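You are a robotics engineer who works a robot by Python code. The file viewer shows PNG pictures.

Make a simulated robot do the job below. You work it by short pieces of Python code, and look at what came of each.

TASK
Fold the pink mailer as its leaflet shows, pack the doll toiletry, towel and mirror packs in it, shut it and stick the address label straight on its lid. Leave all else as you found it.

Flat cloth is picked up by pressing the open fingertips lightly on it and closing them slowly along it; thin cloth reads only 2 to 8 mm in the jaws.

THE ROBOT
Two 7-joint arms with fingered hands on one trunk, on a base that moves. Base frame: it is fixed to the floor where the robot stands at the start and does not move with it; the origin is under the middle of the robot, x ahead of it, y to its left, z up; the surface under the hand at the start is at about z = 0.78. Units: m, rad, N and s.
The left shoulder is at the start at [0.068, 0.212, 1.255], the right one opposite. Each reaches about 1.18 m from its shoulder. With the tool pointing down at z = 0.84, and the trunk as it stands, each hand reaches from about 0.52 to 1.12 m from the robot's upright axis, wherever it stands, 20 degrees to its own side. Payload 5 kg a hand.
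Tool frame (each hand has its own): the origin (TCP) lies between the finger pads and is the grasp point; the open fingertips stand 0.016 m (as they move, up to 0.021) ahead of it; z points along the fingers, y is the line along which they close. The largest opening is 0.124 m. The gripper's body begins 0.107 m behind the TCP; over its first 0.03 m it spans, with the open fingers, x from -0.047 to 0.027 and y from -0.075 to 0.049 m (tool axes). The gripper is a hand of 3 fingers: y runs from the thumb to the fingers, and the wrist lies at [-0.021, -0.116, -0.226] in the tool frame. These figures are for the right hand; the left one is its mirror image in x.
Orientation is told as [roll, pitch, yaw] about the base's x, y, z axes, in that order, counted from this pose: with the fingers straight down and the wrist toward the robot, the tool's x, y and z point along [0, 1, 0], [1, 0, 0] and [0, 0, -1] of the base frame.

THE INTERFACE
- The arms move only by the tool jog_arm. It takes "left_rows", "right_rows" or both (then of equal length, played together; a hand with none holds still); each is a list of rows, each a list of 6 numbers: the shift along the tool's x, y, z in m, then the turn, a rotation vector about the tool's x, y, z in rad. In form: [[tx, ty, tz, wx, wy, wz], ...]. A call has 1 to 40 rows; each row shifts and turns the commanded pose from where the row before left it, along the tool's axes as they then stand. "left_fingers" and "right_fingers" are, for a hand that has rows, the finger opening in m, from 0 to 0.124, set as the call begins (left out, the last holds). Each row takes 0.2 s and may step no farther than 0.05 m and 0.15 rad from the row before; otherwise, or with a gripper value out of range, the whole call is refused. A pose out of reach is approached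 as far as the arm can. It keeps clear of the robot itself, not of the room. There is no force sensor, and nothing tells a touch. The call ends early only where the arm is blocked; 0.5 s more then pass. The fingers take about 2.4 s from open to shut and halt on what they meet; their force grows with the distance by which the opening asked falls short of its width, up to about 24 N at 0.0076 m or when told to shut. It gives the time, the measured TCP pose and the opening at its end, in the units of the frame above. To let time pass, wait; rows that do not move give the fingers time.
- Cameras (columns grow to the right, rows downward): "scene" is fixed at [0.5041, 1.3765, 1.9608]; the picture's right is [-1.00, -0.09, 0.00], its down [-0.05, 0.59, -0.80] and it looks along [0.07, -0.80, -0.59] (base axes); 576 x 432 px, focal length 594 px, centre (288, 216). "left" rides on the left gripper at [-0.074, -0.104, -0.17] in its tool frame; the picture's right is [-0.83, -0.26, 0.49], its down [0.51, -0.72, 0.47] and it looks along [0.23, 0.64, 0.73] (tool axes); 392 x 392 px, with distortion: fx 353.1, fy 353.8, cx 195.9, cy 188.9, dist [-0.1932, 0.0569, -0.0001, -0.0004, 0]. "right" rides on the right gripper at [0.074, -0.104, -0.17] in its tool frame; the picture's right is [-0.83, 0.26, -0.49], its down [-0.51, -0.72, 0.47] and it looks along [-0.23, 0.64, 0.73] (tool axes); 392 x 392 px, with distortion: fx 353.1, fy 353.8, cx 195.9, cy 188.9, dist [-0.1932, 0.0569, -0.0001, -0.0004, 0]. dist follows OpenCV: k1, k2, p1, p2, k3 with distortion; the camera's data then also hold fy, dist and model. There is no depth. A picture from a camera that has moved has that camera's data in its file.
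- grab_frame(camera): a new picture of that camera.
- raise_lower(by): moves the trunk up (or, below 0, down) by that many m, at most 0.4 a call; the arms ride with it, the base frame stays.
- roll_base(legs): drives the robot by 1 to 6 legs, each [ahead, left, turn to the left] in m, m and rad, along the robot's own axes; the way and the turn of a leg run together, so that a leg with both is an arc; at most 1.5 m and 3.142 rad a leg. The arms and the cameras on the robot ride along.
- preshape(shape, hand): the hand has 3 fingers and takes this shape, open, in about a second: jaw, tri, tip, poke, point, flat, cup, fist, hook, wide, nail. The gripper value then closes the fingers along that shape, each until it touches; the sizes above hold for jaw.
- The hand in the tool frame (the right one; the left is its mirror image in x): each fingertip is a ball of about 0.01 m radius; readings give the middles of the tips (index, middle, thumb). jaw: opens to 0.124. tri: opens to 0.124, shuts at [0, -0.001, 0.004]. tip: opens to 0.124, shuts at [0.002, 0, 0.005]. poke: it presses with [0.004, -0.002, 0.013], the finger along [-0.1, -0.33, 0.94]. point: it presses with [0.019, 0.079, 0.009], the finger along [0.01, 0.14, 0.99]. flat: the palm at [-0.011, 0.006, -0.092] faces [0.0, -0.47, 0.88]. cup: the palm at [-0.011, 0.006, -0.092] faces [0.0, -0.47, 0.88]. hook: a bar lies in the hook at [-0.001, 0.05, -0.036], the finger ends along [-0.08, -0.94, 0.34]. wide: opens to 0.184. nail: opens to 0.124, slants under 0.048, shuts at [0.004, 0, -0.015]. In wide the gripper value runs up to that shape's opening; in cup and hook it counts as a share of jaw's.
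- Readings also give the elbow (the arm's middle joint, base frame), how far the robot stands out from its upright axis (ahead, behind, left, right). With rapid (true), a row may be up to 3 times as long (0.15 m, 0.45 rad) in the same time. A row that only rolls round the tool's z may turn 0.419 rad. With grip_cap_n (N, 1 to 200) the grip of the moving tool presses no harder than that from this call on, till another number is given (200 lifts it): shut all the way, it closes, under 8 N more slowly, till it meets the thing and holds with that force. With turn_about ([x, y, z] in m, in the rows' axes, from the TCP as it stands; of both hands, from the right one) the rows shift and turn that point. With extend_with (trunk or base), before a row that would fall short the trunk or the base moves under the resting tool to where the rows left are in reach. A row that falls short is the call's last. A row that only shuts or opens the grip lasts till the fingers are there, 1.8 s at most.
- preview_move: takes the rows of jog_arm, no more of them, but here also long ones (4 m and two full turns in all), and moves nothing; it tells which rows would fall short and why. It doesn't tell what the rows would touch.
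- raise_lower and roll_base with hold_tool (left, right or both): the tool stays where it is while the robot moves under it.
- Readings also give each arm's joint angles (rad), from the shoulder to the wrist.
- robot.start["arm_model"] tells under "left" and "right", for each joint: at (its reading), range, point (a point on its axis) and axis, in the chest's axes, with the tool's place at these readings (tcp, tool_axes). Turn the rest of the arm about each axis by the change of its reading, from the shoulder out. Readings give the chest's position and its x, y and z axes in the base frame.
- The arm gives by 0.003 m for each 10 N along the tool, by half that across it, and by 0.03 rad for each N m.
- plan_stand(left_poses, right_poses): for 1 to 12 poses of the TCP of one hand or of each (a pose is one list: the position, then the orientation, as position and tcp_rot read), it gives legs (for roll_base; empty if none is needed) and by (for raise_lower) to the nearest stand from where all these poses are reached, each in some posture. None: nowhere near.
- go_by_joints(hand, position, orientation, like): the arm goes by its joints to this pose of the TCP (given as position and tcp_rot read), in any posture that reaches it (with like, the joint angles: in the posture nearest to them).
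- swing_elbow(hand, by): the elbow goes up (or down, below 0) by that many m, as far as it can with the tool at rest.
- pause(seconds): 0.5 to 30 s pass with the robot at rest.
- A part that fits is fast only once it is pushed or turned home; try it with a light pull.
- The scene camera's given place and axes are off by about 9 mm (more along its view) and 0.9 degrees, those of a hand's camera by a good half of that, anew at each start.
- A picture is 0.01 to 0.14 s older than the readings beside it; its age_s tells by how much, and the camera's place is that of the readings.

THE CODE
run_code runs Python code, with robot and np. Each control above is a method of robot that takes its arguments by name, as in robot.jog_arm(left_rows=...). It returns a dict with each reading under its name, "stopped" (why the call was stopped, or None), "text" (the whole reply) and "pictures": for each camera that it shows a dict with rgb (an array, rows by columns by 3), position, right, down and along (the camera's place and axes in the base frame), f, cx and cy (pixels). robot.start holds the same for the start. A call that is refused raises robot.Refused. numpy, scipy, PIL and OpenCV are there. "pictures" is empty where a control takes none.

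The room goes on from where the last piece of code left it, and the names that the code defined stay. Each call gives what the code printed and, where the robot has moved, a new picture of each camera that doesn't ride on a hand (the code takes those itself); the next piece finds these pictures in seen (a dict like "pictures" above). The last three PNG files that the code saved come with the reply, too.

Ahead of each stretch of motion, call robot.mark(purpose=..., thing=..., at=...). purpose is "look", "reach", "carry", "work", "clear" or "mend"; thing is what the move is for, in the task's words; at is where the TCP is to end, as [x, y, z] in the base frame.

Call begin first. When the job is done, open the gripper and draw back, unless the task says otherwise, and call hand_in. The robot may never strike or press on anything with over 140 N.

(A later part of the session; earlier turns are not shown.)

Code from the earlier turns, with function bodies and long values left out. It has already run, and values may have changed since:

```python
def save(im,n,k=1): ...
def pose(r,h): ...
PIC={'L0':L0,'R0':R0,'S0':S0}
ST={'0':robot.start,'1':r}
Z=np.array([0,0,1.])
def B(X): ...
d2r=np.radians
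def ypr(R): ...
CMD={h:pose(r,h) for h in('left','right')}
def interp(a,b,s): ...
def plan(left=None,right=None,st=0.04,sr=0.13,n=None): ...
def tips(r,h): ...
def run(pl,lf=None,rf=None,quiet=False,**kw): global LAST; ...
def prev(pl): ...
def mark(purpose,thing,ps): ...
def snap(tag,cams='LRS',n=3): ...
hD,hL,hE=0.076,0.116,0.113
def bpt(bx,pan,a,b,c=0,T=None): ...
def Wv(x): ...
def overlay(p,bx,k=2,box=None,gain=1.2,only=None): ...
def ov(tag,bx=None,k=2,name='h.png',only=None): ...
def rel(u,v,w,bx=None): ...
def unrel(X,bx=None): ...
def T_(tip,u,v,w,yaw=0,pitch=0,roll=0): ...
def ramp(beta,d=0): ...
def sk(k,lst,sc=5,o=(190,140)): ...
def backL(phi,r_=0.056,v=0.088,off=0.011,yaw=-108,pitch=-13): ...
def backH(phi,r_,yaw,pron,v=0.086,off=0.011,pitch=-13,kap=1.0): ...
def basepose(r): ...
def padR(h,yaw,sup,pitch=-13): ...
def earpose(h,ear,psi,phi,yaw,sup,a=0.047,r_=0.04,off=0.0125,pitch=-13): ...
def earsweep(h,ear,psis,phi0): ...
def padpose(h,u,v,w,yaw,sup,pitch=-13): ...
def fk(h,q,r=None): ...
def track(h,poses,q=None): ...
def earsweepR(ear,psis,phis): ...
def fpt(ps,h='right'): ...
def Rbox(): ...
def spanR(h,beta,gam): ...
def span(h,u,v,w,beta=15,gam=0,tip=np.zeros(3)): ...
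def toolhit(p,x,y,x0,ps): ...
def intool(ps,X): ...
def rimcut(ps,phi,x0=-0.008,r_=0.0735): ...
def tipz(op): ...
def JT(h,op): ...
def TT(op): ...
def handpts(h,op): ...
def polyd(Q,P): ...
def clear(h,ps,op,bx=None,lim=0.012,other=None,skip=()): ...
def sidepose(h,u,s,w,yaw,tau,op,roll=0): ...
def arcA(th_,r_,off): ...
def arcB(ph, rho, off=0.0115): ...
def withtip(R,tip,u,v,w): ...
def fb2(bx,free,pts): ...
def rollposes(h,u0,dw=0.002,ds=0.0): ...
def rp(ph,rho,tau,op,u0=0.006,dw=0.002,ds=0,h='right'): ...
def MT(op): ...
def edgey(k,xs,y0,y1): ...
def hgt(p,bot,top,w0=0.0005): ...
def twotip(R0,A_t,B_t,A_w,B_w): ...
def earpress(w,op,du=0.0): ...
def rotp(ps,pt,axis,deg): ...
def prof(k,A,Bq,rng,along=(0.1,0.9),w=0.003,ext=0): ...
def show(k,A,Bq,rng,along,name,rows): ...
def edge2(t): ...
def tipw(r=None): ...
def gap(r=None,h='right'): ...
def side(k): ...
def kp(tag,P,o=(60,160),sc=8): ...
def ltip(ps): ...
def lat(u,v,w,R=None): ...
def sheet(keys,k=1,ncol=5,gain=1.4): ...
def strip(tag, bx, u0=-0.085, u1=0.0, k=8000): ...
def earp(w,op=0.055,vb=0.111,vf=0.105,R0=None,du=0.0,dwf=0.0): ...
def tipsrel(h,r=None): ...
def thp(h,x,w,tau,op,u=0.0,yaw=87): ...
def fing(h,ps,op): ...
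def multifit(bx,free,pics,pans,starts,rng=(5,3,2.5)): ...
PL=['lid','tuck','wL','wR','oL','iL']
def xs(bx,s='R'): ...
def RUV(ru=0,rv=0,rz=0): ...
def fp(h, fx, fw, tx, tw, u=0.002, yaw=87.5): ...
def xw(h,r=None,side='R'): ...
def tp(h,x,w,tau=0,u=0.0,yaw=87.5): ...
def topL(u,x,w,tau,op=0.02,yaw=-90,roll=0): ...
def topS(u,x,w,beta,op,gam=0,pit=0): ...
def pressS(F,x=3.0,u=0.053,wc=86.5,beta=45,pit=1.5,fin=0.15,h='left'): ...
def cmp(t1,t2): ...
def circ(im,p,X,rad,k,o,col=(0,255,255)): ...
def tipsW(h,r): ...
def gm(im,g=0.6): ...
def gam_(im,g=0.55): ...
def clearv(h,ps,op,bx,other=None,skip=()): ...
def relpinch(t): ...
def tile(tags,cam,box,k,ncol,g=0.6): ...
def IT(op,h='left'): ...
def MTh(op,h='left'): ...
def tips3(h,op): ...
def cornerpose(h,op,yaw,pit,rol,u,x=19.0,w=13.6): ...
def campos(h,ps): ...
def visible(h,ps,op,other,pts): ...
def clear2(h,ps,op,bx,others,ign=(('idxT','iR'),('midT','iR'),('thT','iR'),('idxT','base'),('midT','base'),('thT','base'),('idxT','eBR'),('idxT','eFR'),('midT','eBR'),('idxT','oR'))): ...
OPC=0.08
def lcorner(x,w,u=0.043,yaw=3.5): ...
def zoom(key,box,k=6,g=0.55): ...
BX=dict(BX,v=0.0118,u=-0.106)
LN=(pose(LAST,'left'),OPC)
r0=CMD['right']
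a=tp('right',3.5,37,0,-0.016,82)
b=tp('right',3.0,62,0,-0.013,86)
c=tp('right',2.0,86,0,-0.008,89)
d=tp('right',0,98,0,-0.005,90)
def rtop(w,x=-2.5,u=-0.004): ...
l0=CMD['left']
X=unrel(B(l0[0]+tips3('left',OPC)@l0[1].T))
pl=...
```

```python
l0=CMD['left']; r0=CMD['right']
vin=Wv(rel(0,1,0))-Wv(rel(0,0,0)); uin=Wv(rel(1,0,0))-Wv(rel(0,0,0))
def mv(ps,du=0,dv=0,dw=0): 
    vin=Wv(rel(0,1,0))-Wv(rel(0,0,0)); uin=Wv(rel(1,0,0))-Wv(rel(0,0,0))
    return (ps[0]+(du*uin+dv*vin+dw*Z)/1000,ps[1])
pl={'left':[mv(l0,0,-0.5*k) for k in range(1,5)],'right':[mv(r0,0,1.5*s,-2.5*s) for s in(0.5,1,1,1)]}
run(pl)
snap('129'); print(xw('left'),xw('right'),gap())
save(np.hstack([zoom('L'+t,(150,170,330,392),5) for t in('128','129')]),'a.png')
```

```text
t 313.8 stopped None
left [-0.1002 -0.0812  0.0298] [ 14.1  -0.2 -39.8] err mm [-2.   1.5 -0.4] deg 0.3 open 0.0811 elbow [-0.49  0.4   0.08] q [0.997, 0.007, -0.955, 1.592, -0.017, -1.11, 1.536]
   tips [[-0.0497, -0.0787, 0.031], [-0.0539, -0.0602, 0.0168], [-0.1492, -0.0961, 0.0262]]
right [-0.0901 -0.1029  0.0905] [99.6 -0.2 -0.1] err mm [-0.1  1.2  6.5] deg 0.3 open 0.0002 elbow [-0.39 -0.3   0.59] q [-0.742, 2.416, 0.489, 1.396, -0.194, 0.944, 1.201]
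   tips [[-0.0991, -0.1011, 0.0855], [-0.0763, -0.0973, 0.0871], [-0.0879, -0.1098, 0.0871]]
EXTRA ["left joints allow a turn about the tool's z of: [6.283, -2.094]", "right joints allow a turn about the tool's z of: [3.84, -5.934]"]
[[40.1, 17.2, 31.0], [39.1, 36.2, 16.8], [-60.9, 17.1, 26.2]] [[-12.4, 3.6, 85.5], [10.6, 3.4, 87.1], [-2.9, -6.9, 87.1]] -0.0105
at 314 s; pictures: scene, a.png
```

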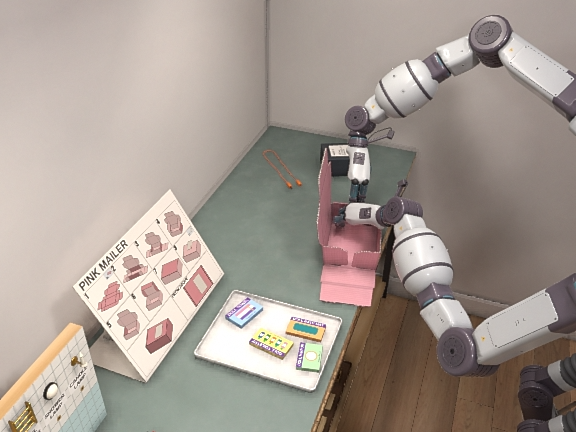

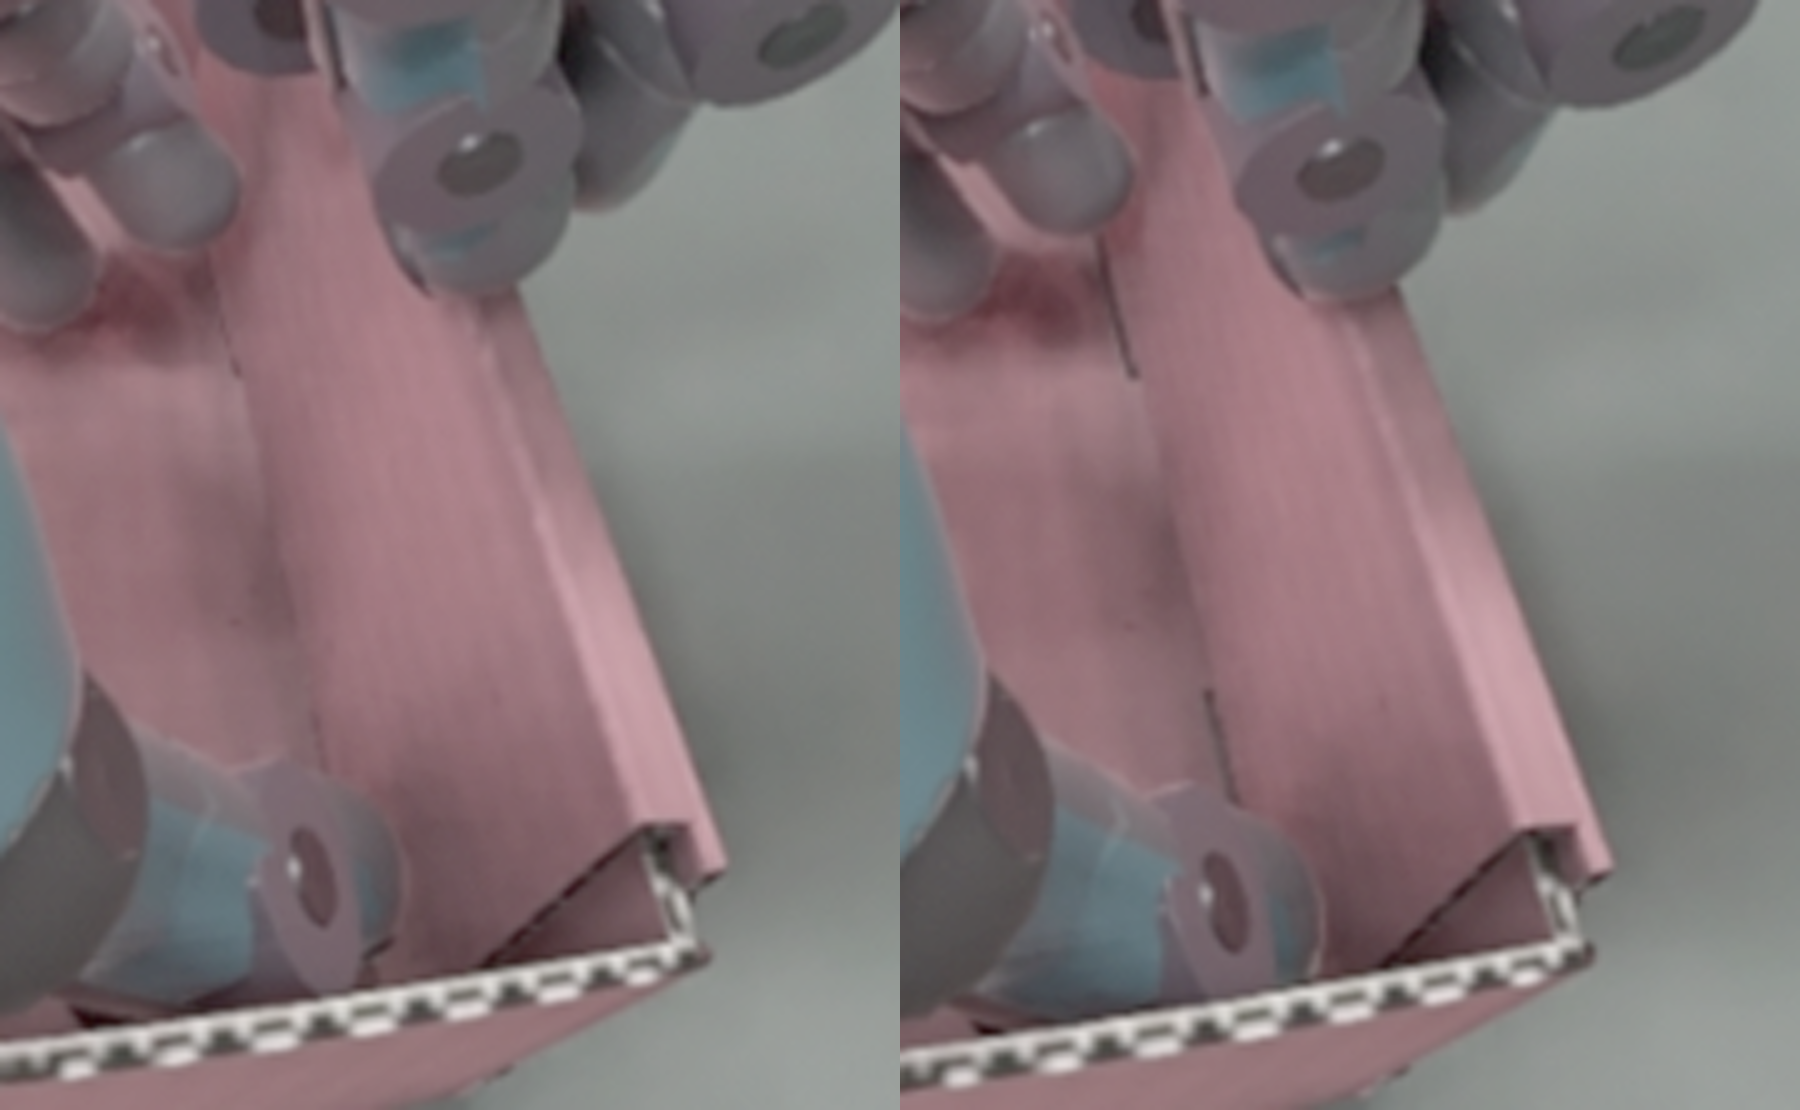

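```python
l0=CMD['left']; r0=CMD['right']
pl={'left':[l0]*4,'right':[mv(r0,0,0.5*s,-8*s) for s in(0.3,0.6,0.85,1)]}
mark('work','top of the right side wall',pl['right'][-1])
run(pl)
snap('130'); print(xw('left'),xw('right'),gap())
save(np.hstack([zoom('L'+t,(150,170,330,392),5) for t in('129','130')]),'a.png')
save(np.hstack([zoom('R'+t,(50,180,200,330),4) for t in('128','129','130')]),'b.png')
```

```text
t 315.2 stopped None
left [-0.0999 -0.0805  0.0302] [ 14.2  -0.5 -39.8] err mm [-1.8  2.1 -0. ] deg 0.5 open 0.078 elbow [-0.49  0.4   0.08] q [0.997, 0.007, -0.955, 1.59, -0.019, -1.108, 1.538]
   tips [[-0.0503, -0.0769, 0.0321], [-0.0536, -0.0594, 0.0174], [-0.1473, -0.0951, 0.0281]]
right [-0.091  -0.1002  0.0893] [99.5 -0.3 -0.2] err mm [-0.9  3.5 13.3] deg 0.4 open 0.0002 elbow [-0.39 -0.3   0.58] q [-0.747, 2.417, 0.49, 1.398, -0.192, 0.935, 1.199]
   tips [[-0.1001, -0.0984, 0.0853], [-0.0768, -0.0967, 0.088], [-0.0882, -0.1072, 0.0866]]
EXTRA ["left joints allow a turn about the tool's z of: [6.283, -2.094]", "right joints allow a turn about the tool's z of: [3.84, -5.934]"]
[[39.8, 19.1, 32.1], [39.5, 37.0, 17.4], [-58.9, 17.7, 28.1]] [[-13.0, 6.4, 85.3], [10.3, 4.1, 88.0], [-2.7, -4.3, 86.6]] -0.0104
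at 315 s; pictures: scene, a.png, b.png
```

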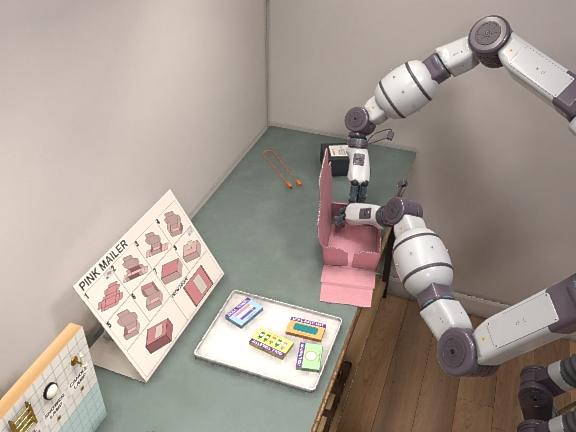

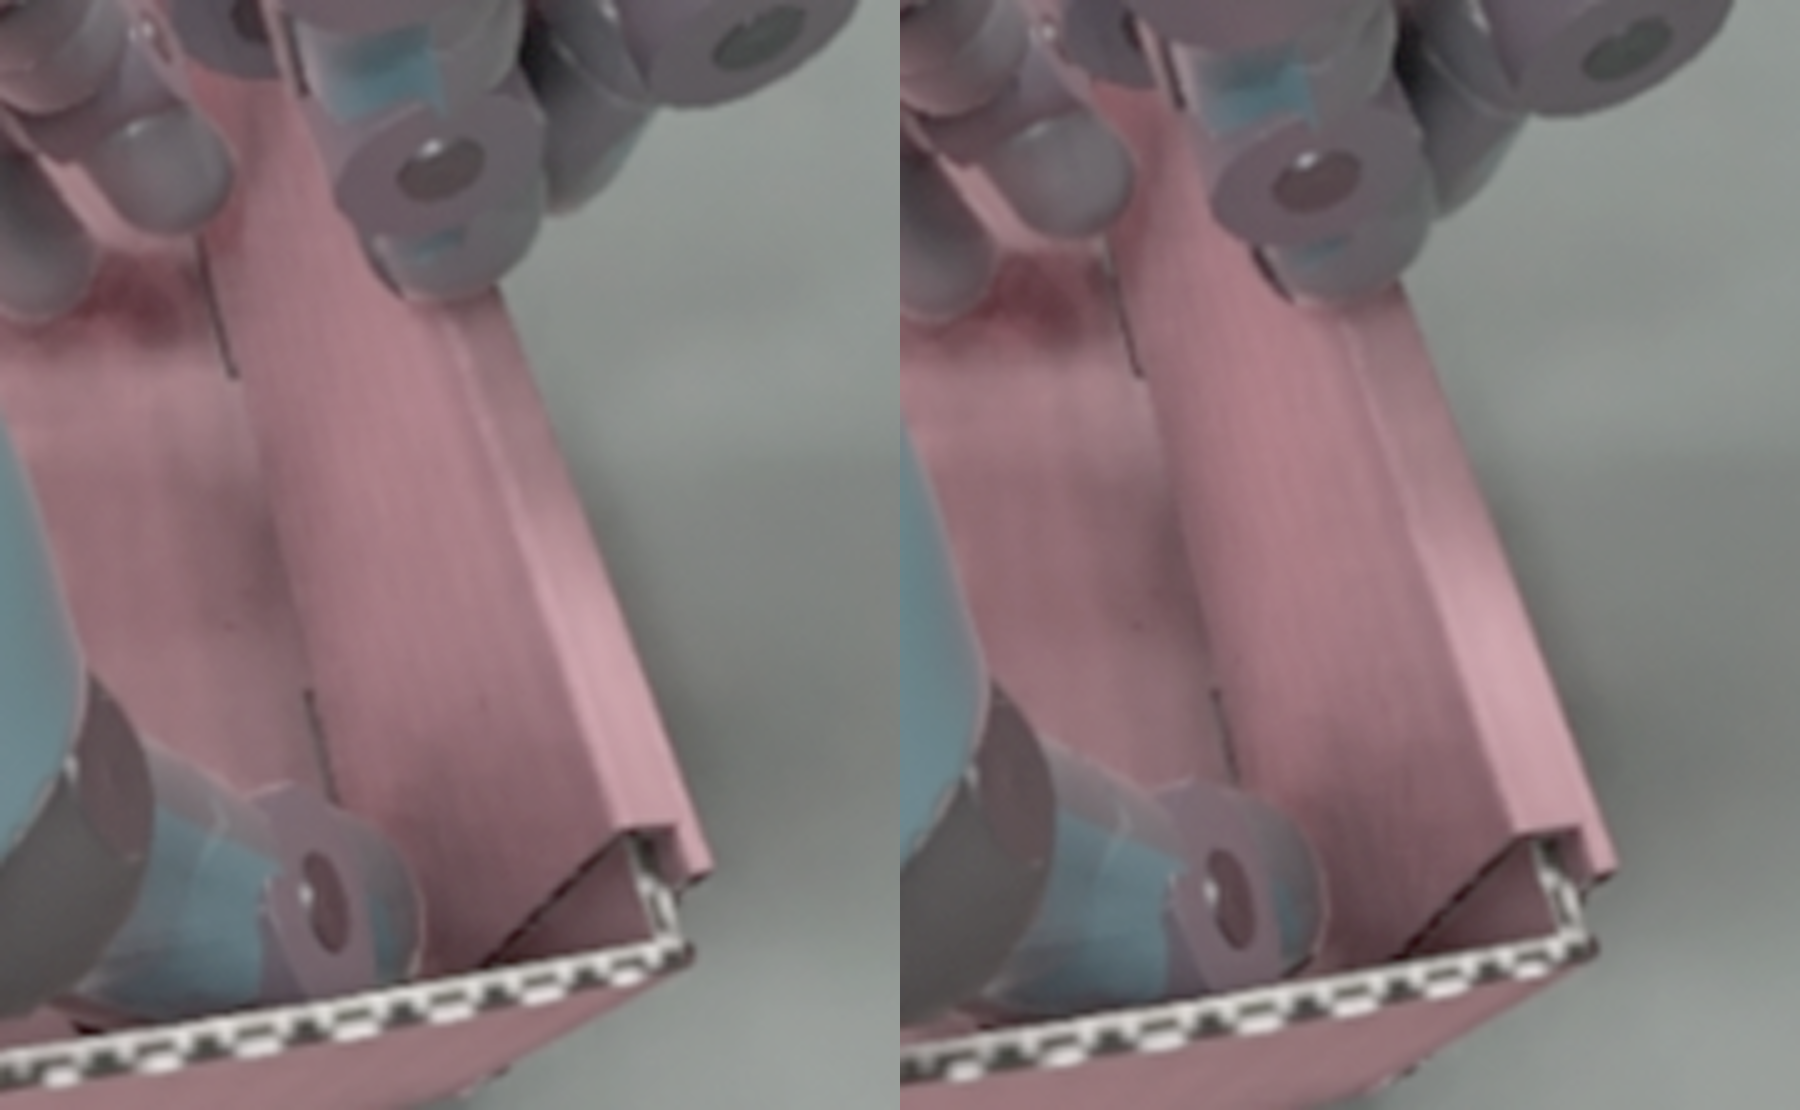

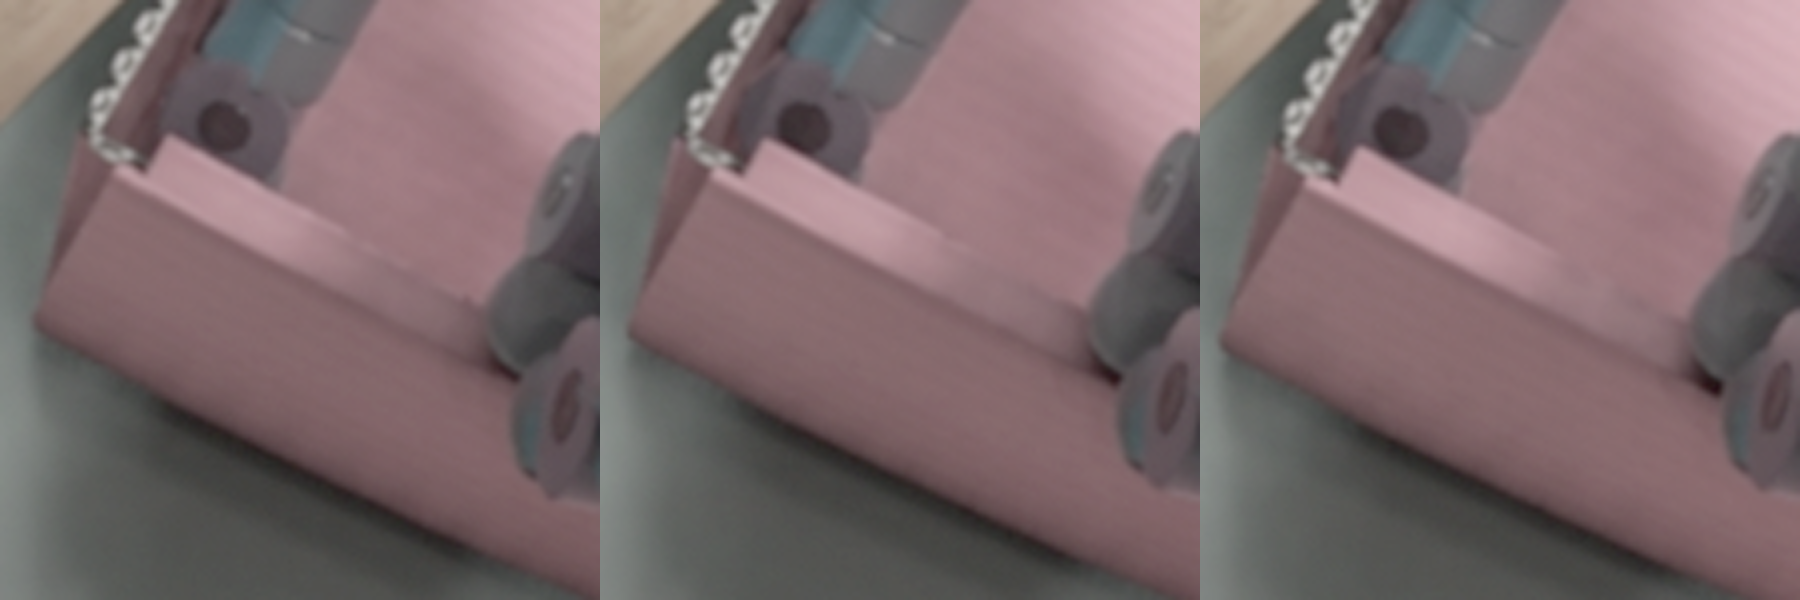

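```python
l0=CMD['left']; r0=CMD['right']
la=mv(l0,0,5,0); lb=mv(l0,0,9,-2); lc=mv(l0,0,9,-7)
pl={'left':[la,lb,lc,lc,lc,lc],'right':[r0,r0,r0,mv(r0,0,0,8),mv(r0,0,0,17),mv(r0,0,0,26)]}
mark('clear','right side wall',pl['right'][-1])
run(pl,rf=None)
snap('131'); print(xw('left'),xw('right'),gap())
save(np.hstack([zoom('L'+t,(150,170,330,392),5) for t in('130','131')]),'a.png')
ov('131',BX,only=['base','iR','oR','back','front'])
```

```text
t 316.9 stopped None
left [-0.0997 -0.0732  0.0284] [ 14.4  -0.9 -39.8] err mm [0.  0.6 5.2] deg 0.9 open 0.0806 elbow [-0.5   0.41  0.08] q [0.986, 0.019, -0.949, 1.607, -0.028, -1.108, 1.534]
   tips [[-0.0501, -0.0695, 0.0307], [-0.0552, -0.0524, 0.017], [-0.1496, -0.0876, 0.0246]]
right [-0.0896 -0.1058  0.1026] [99.6 -0.1 -0.3] err mm [ 0.5 -2.1  0.6] deg 0.4 open 0.0002 elbow [-0.39 -0.3   0.59] q [-0.716, 2.414, 0.478, 1.408, -0.195, 0.946, 1.206]
   tips [[-0.0967, -0.103, 0.0989], [-0.0757, -0.1012, 0.1], [-0.0867, -0.1128, 0.0999]]
EXTRA ["left joints allow a turn about the tool's z of: [6.283, -2.094]", "right joints allow a turn about the tool's z of: [3.84, -5.934]"]
[[41.3, 26.4, 30.7], [39.1, 44.1, 17.0], [-59.9, 25.5, 24.6]] [[-10.4, 1.3, 98.9], [10.6, -0.5, 100.0], [-2.2, -10.1, 99.9]] -0.0097
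at 317 s; pictures: scene, a.png, h.png
```

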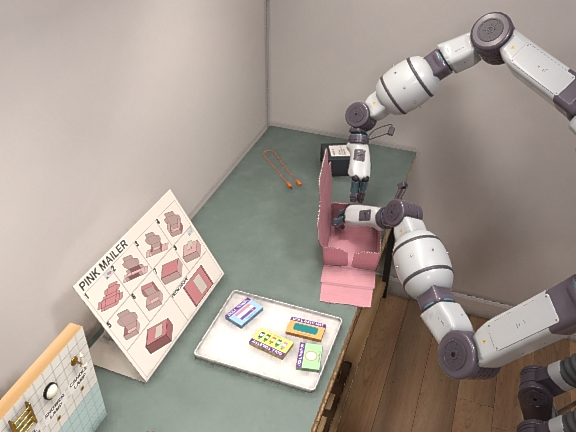

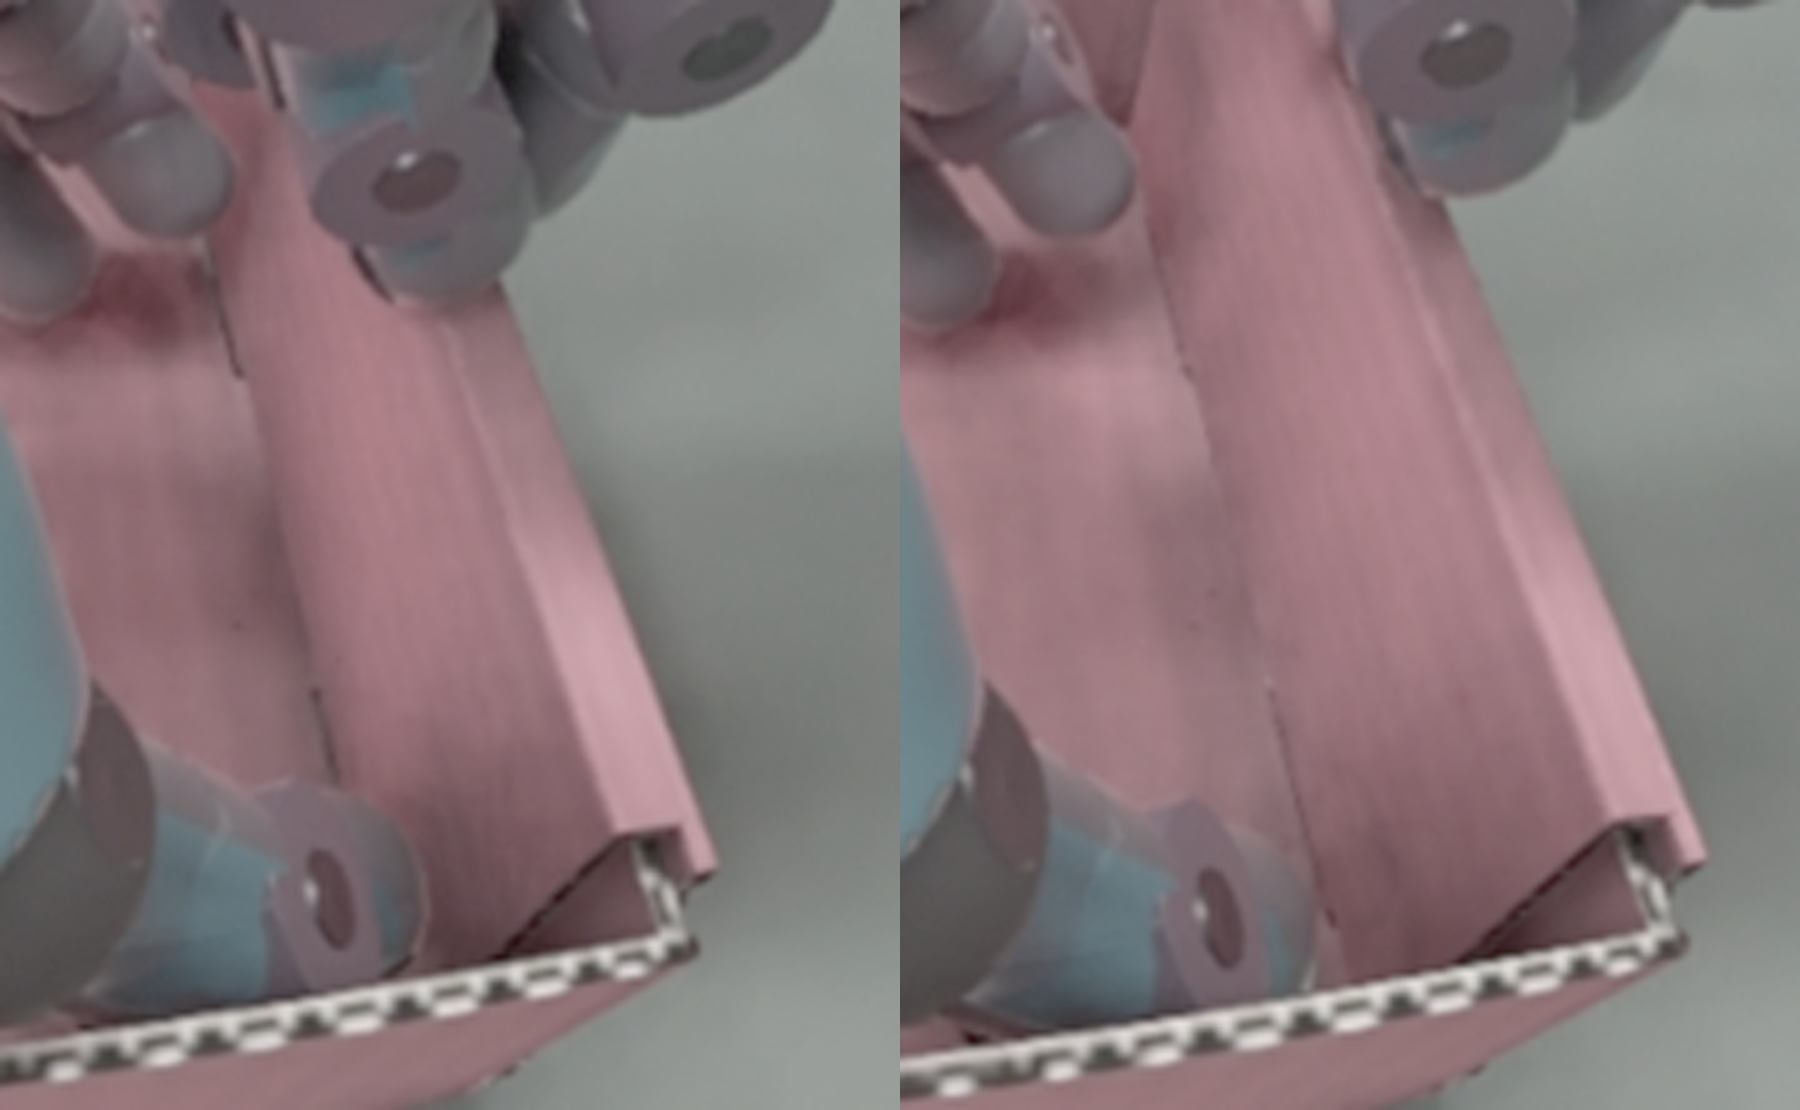

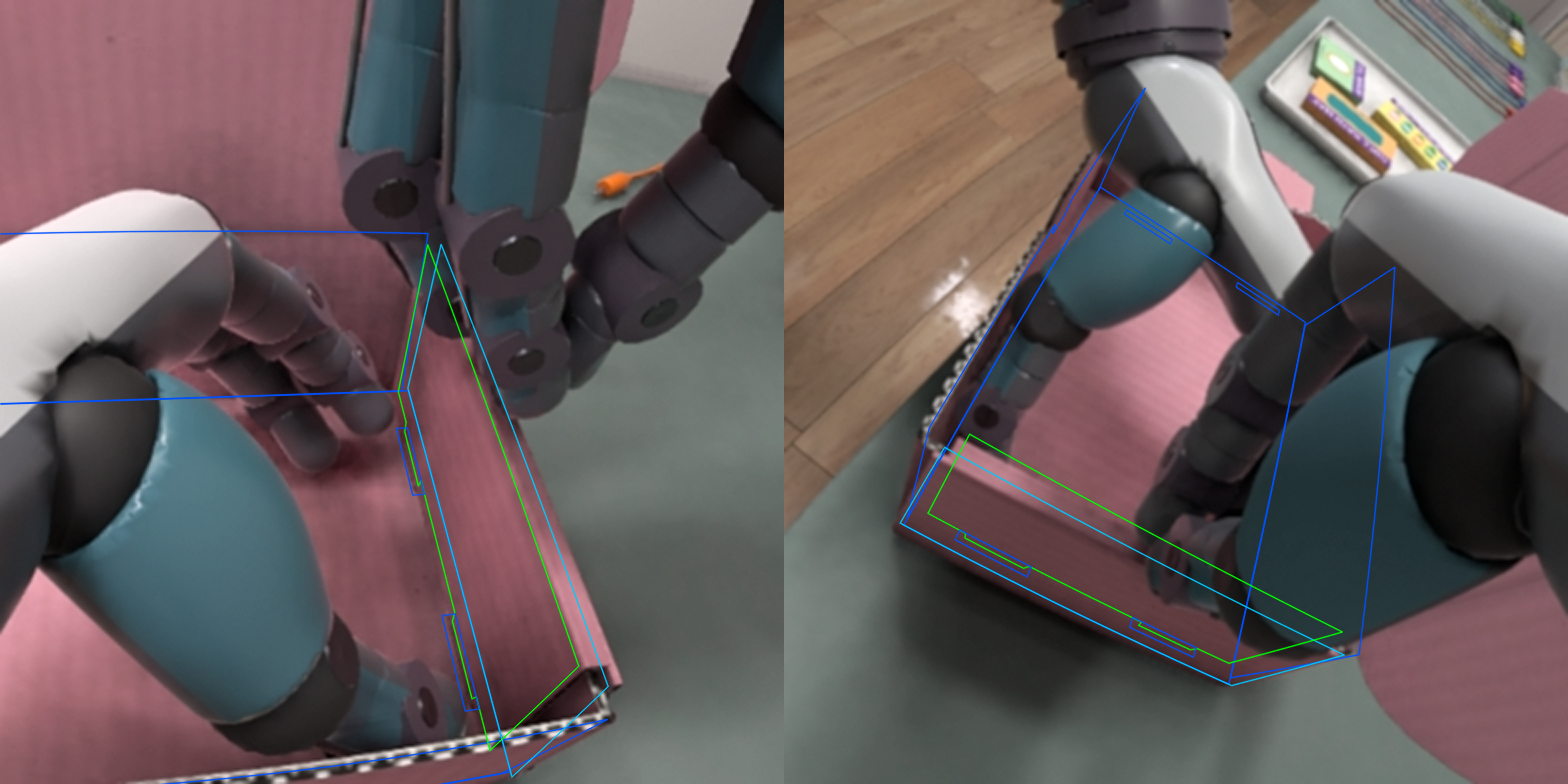

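```python
BX.update(bR=90,iR=90,front=86,back=86)
BX=multifit(BX,['u','v','yaw','back'],['S131','L131'],PL,[{},{'v':0.010},{'yaw':10.5}])
save(overlay(PIC['S131'],BX,5,(300,180,420,320)),'s.png')
for t in [str(i) for i in range(52,73)]:
    if t not in ST: continue
    r=ST[t]; pr,Rr=pose(r,'right')
    print(t,r['t'],r['right_shape'],r['right_opening'],ypr(Rr).round(0),tips(r,'right').round(3).tolist())
ks=['L'+str(i) for i in range(56,71) if 'L'+str(i) in PIC]
save(sheet(ks,k=0.9,ncol=5),'a.png')
```

```text
98 0.71 {'u': -0.1074, 'v': 0.0131, 'yaw': 10.1408, 'back': 84.4759}
95 0.69 {'u': -0.1074, 'v': 0.0131, 'yaw': 10.1355, 'back': 84.4726}
52 171.8 flat 0.1192 [58. 13. 62.] [[-0.264, -0.053, 0.06], [-0.251, -0.055, 0.027], [-0.278, -0.091, 0.113]]
53 175.5 wide 0.1531 [-4. -0. 75.] [[-0.056, -0.183, 0.061], [-0.057, -0.188, 0.038], [-0.247, -0.159, 0.064]]
54 175.5 wide 0.1531 [-4. -0. 75.] [[-0.056, -0.183, 0.061], [-0.057, -0.188, 0.038], [-0.247, -0.159, 0.064]]
55 177.0 wide 0.1833 [-4. -0. 75.] [[-0.059, -0.184, 0.061], [-0.059, -0.189, 0.039], [-0.263, -0.172, 0.053]]
56 179.7 wide 0.1837 [13. -0. 74.] [[-0.098, -0.095, 0.047], [-0.096, -0.101, 0.023], [-0.296, -0.145, 0.037]]
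57 183.2 wide 0.1837 [ 44. -32.  -0.] [[-0.251, -0.229, -0.04], [-0.234, -0.245, -0.04], [-0.371, -0.355, -0.146]]
58 185.7 wide 0.0658 [ 84. -40.   0.] [[-0.207, -0.133, 0.12], [-0.184, -0.133, 0.123], [-0.207, -0.195, 0.07]]
59 187.5 wide 0.0572 [ 86. -30.  -0.] [[-0.189, -0.049, 0.094], [-0.166, -0.054, 0.092], [-0.187, -0.12, 0.053]]
60 190.4 wide 0.0584 [86. -9. -1.] [[-0.184, -0.047, 0.071], [-0.159, -0.047, 0.072], [-0.18, -0.12, 0.06]]
61 190.4 wide 0.0584 [86. -9. -1.] [[-0.184, -0.047, 0.071], [-0.159, -0.047, 0.072], [-0.18, -0.12, 0.06]]
62 194.8 wide 0.0571 [86. -9.  0.] [[-0.184, -0.044, 0.073], [-0.159, -0.046, 0.073], [-0.18, -0.12, 0.061]]
63 196.1 wide 0.0571 [86. -9.  0.] [[-0.184, -0.044, 0.072], [-0.159, -0.046, 0.072], [-0.18, -0.12, 0.06]]
64 197.2 wide 0.0576 [86. -9. -0.] [[-0.183, -0.044, 0.072], [-0.16, -0.046, 0.072], [-0.18, -0.122, 0.06]]
65 197.2 wide 0.0576 [86. -9. -0.] [[-0.183, -0.044, 0.072], [-0.16, -0.046, 0.072], [-0.18, -0.122, 0.06]]
66 198.4 wide 0.0579 [ 87. -21.   0.] [[-0.183, -0.047, 0.086], [-0.158, -0.047, 0.087], [-0.178, -0.12, 0.06]]
67 199.2 wide 0.0568 [ 87. -21.   0.] [[-0.183, -0.047, 0.086], [-0.16, -0.047, 0.087], [-0.178, -0.12, 0.059]]
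68 201.9 wide 0.0574 [ 87. -21.   0.] [[-0.183, -0.047, 0.087], [-0.158, -0.047, 0.087], [-0.178, -0.12, 0.059]]
69 203.7 wide 0.0569 [ 88. -19.  -0.] [[-0.188, -0.05, 0.066], [-0.163, -0.052, 0.066], [-0.182, -0.125, 0.042]]
70 204.6 wide 0.0466 [89. -9. -0.] [[-0.188, -0.061, 0.046], [-0.163, -0.06, 0.047], [-0.18, -0.124, 0.039]]
71 205.8 wide 0.033 [89. -6. -0.] [[-0.185, -0.075, 0.044], [-0.162, -0.074, 0.043], [-0.178, -0.118, 0.039]]
72 208.6 wide 0.0171 [90. -1. -0.] [[-0.185, -0.087, 0.038], [-0.162, -0.087, 0.038], [-0.176, -0.115, 0.039]]
at 317 s; pictures: s.png, a.png
```

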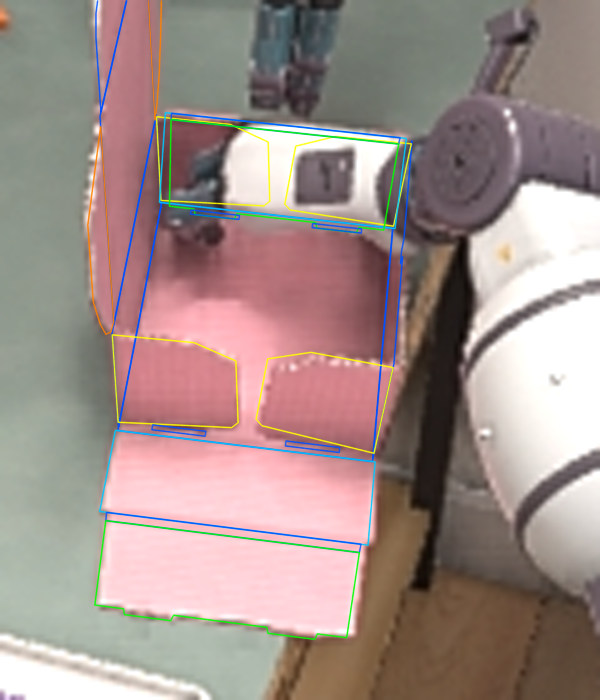

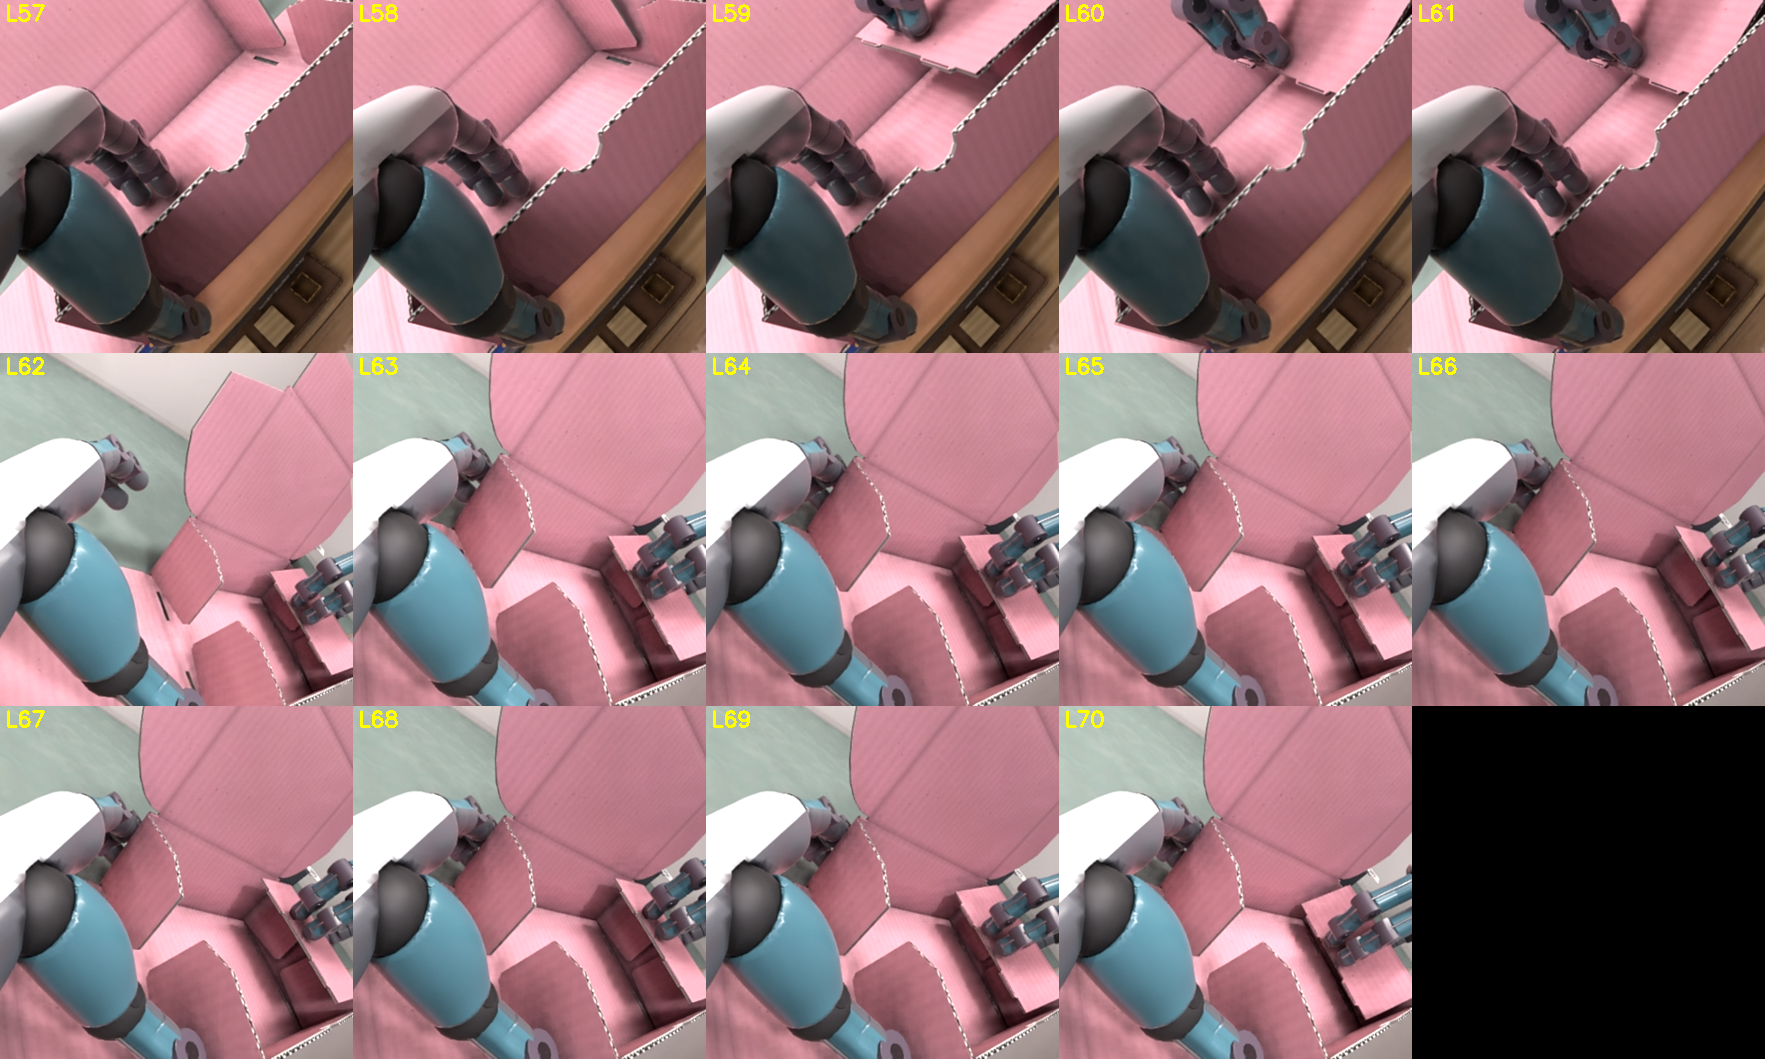

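```python
BX.update(front=84,back=84.5,eFL=89,eBL=90,oL=0,bL=0,iL=0,bR=88,iR=92)
print(hL, xw('right'),xw('left'))
def tilted(bx,al):
    # box tipped by al degrees about its right bottom edge
    a=d2r(al); c=rel(0,-0.1173+0.1173*np.cos(a),0,bx)
    return dict(bx,u=c[0],v=c[1],w=0.1173*np.sin(a),roll=al)
BT=tilted(BX,8)
l0=CMD['left']
L1=mv(l0,-2,45,55); L2=T_(np.zeros(3),-0.035,0.03,0.165,-8,-10,-28)
L3=sidepose('left',-0.10,0.06,0.15,30,28,0.184,-8)
L4=sidepose('left',-0.125,0.125,0.06,42,35,0.184)
L5=sidepose('left',-0.105,0.12,0.02,45,35,0.184)
L6=sidepose('left',-0.052,0.07,0.0165,48,35,0.184)
pl=plan(left=[L1,L2,L3,L4,L5],st=0.04,sr=0.13)
for i,ps in enumerate(pl['left']):
    op=min(0.184,0.08+0.0105*max(0,i-2))
    print(i,B(ps[0]).round(3),ypr(ps[1]).round(0),round(op,3),clear('left',ps,op,BX,lim=0.02,other=(CMD['right'],0.0)),'|',clear('left',ps,op,BT,lim=0.02))
print(clear('left',L6,0.184,BT,lim=0.03))
prev({'left':pl['left']+[interp(L5,L6,0.5),L6]})
```

```text
0.116 [[-9.9, -0.2, 98.9], [11.1, -2.1, 100.0], [-1.8, -11.6, 99.9]] [[41.9, 24.6, 30.7], [39.9, 42.3, 17.0], [-59.3, 24.3, 24.6]]
0 [-0.105 -0.049  0.054] [ 14.   0. -40.] 0.08 th-front:10 | th-front:9 midT-base:17
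1 [-0.112 -0.025  0.085] [ 13.  -1. -39.] 0.08 thT-front:11 | thT-front:9
2 [-0.125 -0.002  0.115] [  9.  -5. -35.] 0.08  | thT-front:12
3 [-0.138  0.021  0.145] [  5.  -8. -31.] 0.09  | 
4 [-0.156  0.045  0.161] [  1. -11. -27.] 0.101  | 
5 [-0.184  0.07   0.148] [ -2. -15. -24.] 0.112  | 
6 [-0.212  0.096  0.135] [ -5. -18. -21.] 0.122  | 
7 [-0.24   0.121  0.121] [ -9. -21. -18.] 0.133  | 
8 [-0.268  0.147  0.108] [-13. -24. -15.] 0.143  | 
9 [-0.296  0.172  0.095] [-17. -26. -11.] 0.154  | 
10 [-0.318  0.197  0.077] [-21. -29.  -7.] 0.164  | 
11 [-0.324  0.22   0.045] [-25. -31.  -5.] 0.174  | 
12 [-0.331  0.243  0.013] [-28. -33.  -2.] 0.184  | 
13 [-0.334  0.263 -0.019] [-32. -35.  -0.] 0.184  | 
14 [-0.314  0.265 -0.054] [-35. -35.  -0.] 0.184 midT-iL:20 | 
mid-iL:-5 idx-bL:1 idx-oL:2 midT-table:5
every row is in reach
left fingertips at the last pose, as now bent (base frame): [[0.361, 0.105, 0.746], [0.378, 0.12, 0.746], [0.317, 0.177, 0.69]]
at 317 s; pictures: scene
```

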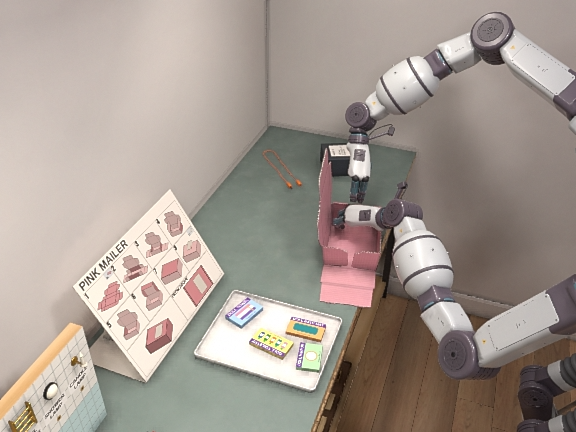

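```python
L4=sidepose('left',-0.125,0.125,0.06,42,38,0.184); L5=sidepose('left',-0.105,0.12,0.021,45,38,0.184); L6=sidepose('left',-0.052,0.07,0.0165,48,38,0.184)
PLL=plan(left=[L1,L2,L3,L4,L5],st=0.04,sr=0.13)['left']
r0=CMD['right']; rt=mv(r0,0,3,-14.5)
RR=[mv(r0,0,1,-3),mv(r0,0,3,-8),mv(r0,0,3,-12),rt,mv(rt,0,-3,0),mv(rt,0,-8,0),mv(rt,0,-13,0),mv(rt,0,-15.5,0)]
pl={'left':PLL[:8],'right':RR}
mark('reach','left side panel of the mailer',L5)
run(pl)
snap('132'); print(xw('right'))
BT=tilted(BX,10)
save(overlay(PIC['S132'],BT,5,(300,140,430,320)),'s.png'); ov('132',BT)
```

```text
t 319.1 stopped None
left [-0.2425  0.126   0.1247] [ -8.5 -21.5 -18. ] err mm [-2.3  4.6  3.3] deg 0.8 open 0.0799 elbow [-0.53  0.64  0.12] q [0.979, 0.522, -1.047, 2.304, 0.002, -1.276, 1.182]
   tips [[-0.198, 0.1106, 0.141], [-0.1919, 0.132, 0.1351], [-0.2885, 0.132, 0.1034]]
right [-0.0866 -0.1147  0.0906] [99.6 -0.1 -0.3] err mm [1.3 1.3 3.1] deg 0.4 open 0.0002 elbow [-0.39 -0.31  0.58] q [-0.749, 2.405, 0.49, 1.379, -0.199, 0.958, 1.19]
   tips [[-0.0962, -0.1137, 0.0854], [-0.0727, -0.1102, 0.088], [-0.0845, -0.1211, 0.0876]]
EXTRA ["left joints allow a turn about the tool's z of: [1.396, -1.396]", "right joints allow a turn about the tool's z of: [4.014, -5.934]"]
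[[-11.2, -10.8, 85.4], [12.4, -11.5, 88.0], [-1.0, -20.1, 87.6]]
at 320 s; pictures: scene, s.png, h.png
```

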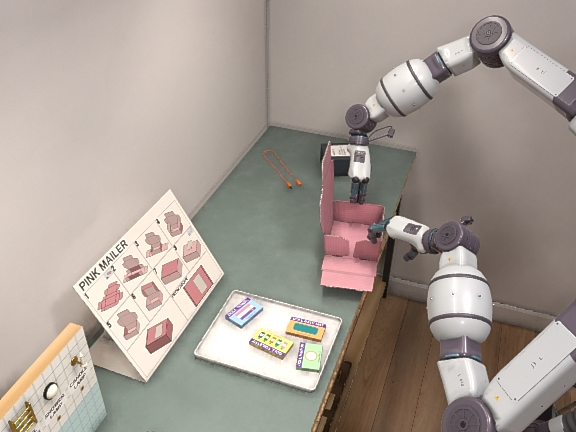

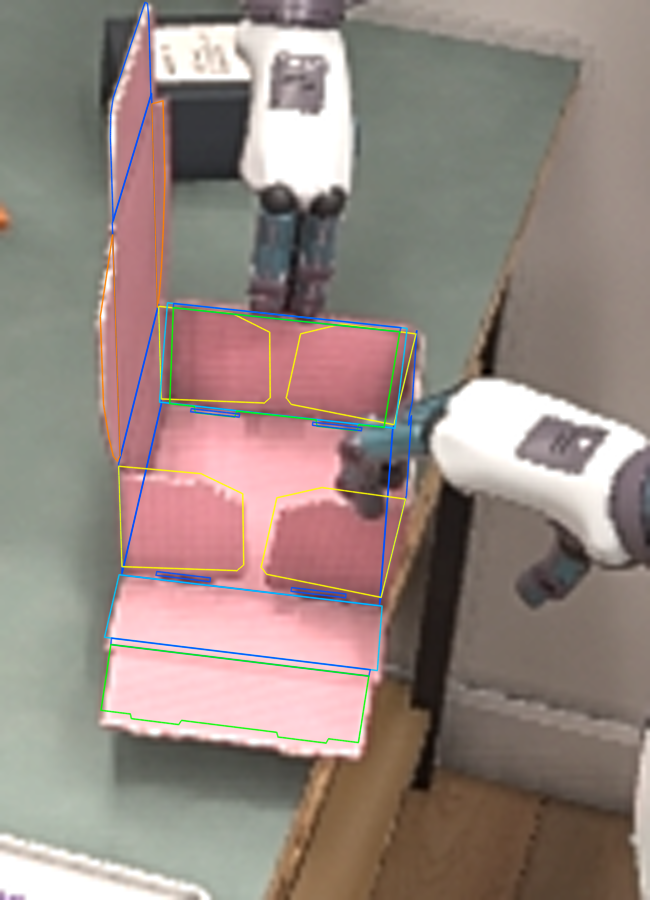

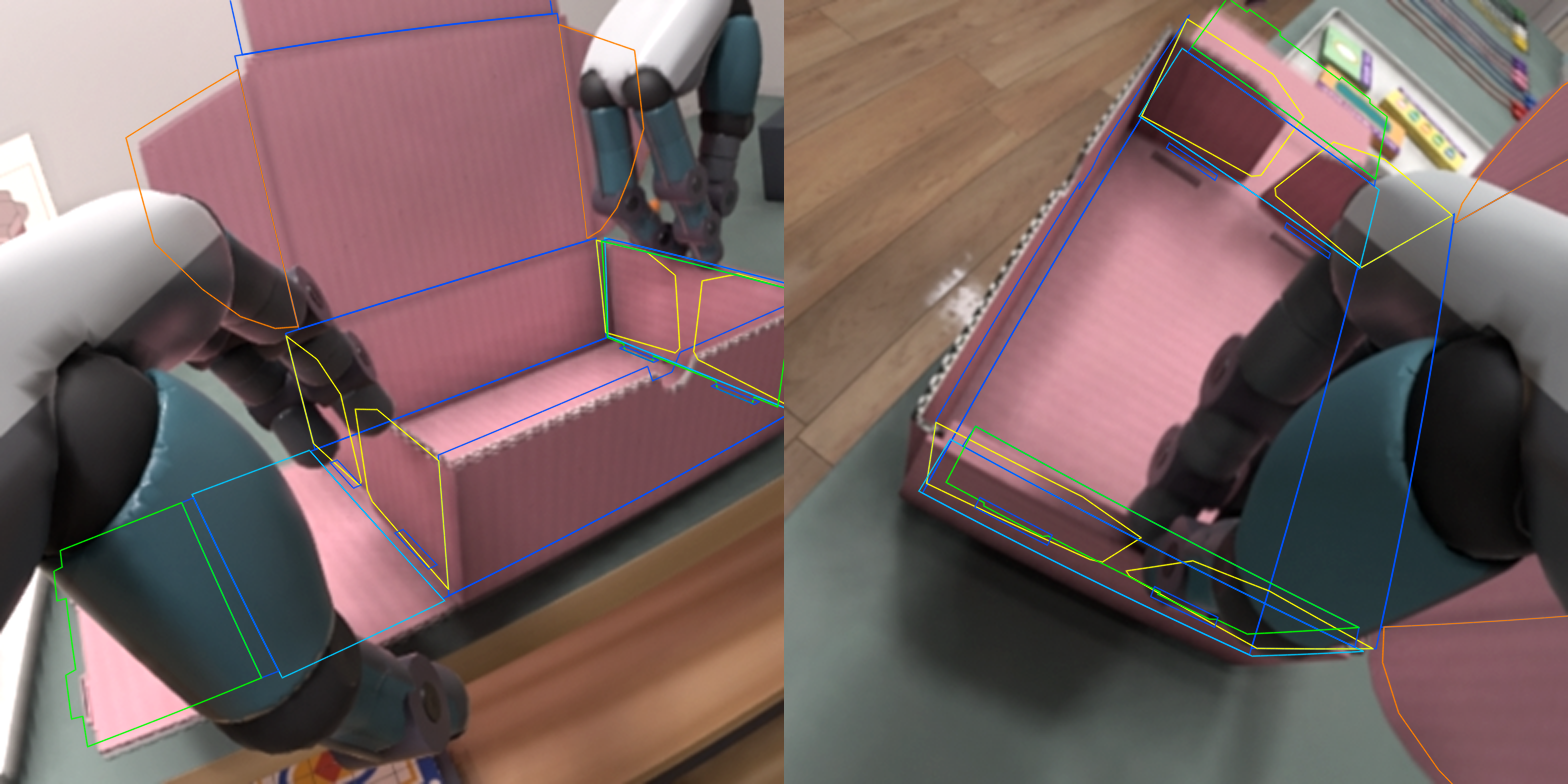

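```python
snap('133')
res=[]
for al in(6,7,8,9,10):
    b,n,m=edgefit2(tilted(dict(BX,v=BX['v']-0.004,u=BX['u']-0.002),al),['u','v','yaw'],['S133','L133'],PL,rng=(5,3,2.5),verbose=False); res.append((n,m,b)); print(al,n,round(m,2),{k:round(b[k],4) for k in('u','v','yaw','w')})
res.sort(key=lambda a:(-a[0]+20*a[1])); BT=res[0][2]
BT=multifit(BT,['u','v','yaw','oL','back'],['S133','L133'],PL,[{}])
save(overlay(PIC['S133'],BT,5,(300,140,430,320)),'s.png'); ov('133',BT)
print([bpt(BT,'iL',a,b).round(4) for a,b in((-0.0702,0.265),(-0.073,0.1956),(0.0702,0.265))])
```

```text
6 74 0.8 {'u': -0.1054, 'v': -0.0071, 'yaw': 9.1342, 'w': np.float64(0.0123)}
7 70 0.82 {'u': -0.1067, 'v': -0.0028, 'yaw': 9.1107, 'w': np.float64(0.0143)}
8 69 0.88 {'u': -0.1099, 'v': 0.0092, 'yaw': 9.1082, 'w': np.float64(0.0163)}
9 72 0.79 {'u': -0.1089, 'v': 0.0076, 'yaw': 9.0699, 'w': np.float64(0.0183)}
10 49 1.16 {'u': -0.1084, 'v': 0.0057, 'yaw': 9.0471, 'w': np.float64(0.0204)}
91 0.66 {'u': -0.1042, 'v': -0.0075, 'yaw': 9.2858, 'oL': -0.5414, 'back': 84.9556}
[array([-0.216 ,  0.2414,  0.0408]), array([-0.2076,  0.1728,  0.0342]), array([-0.0775,  0.2641,  0.0408])]
at 320 s; pictures: s.png, h.png
```

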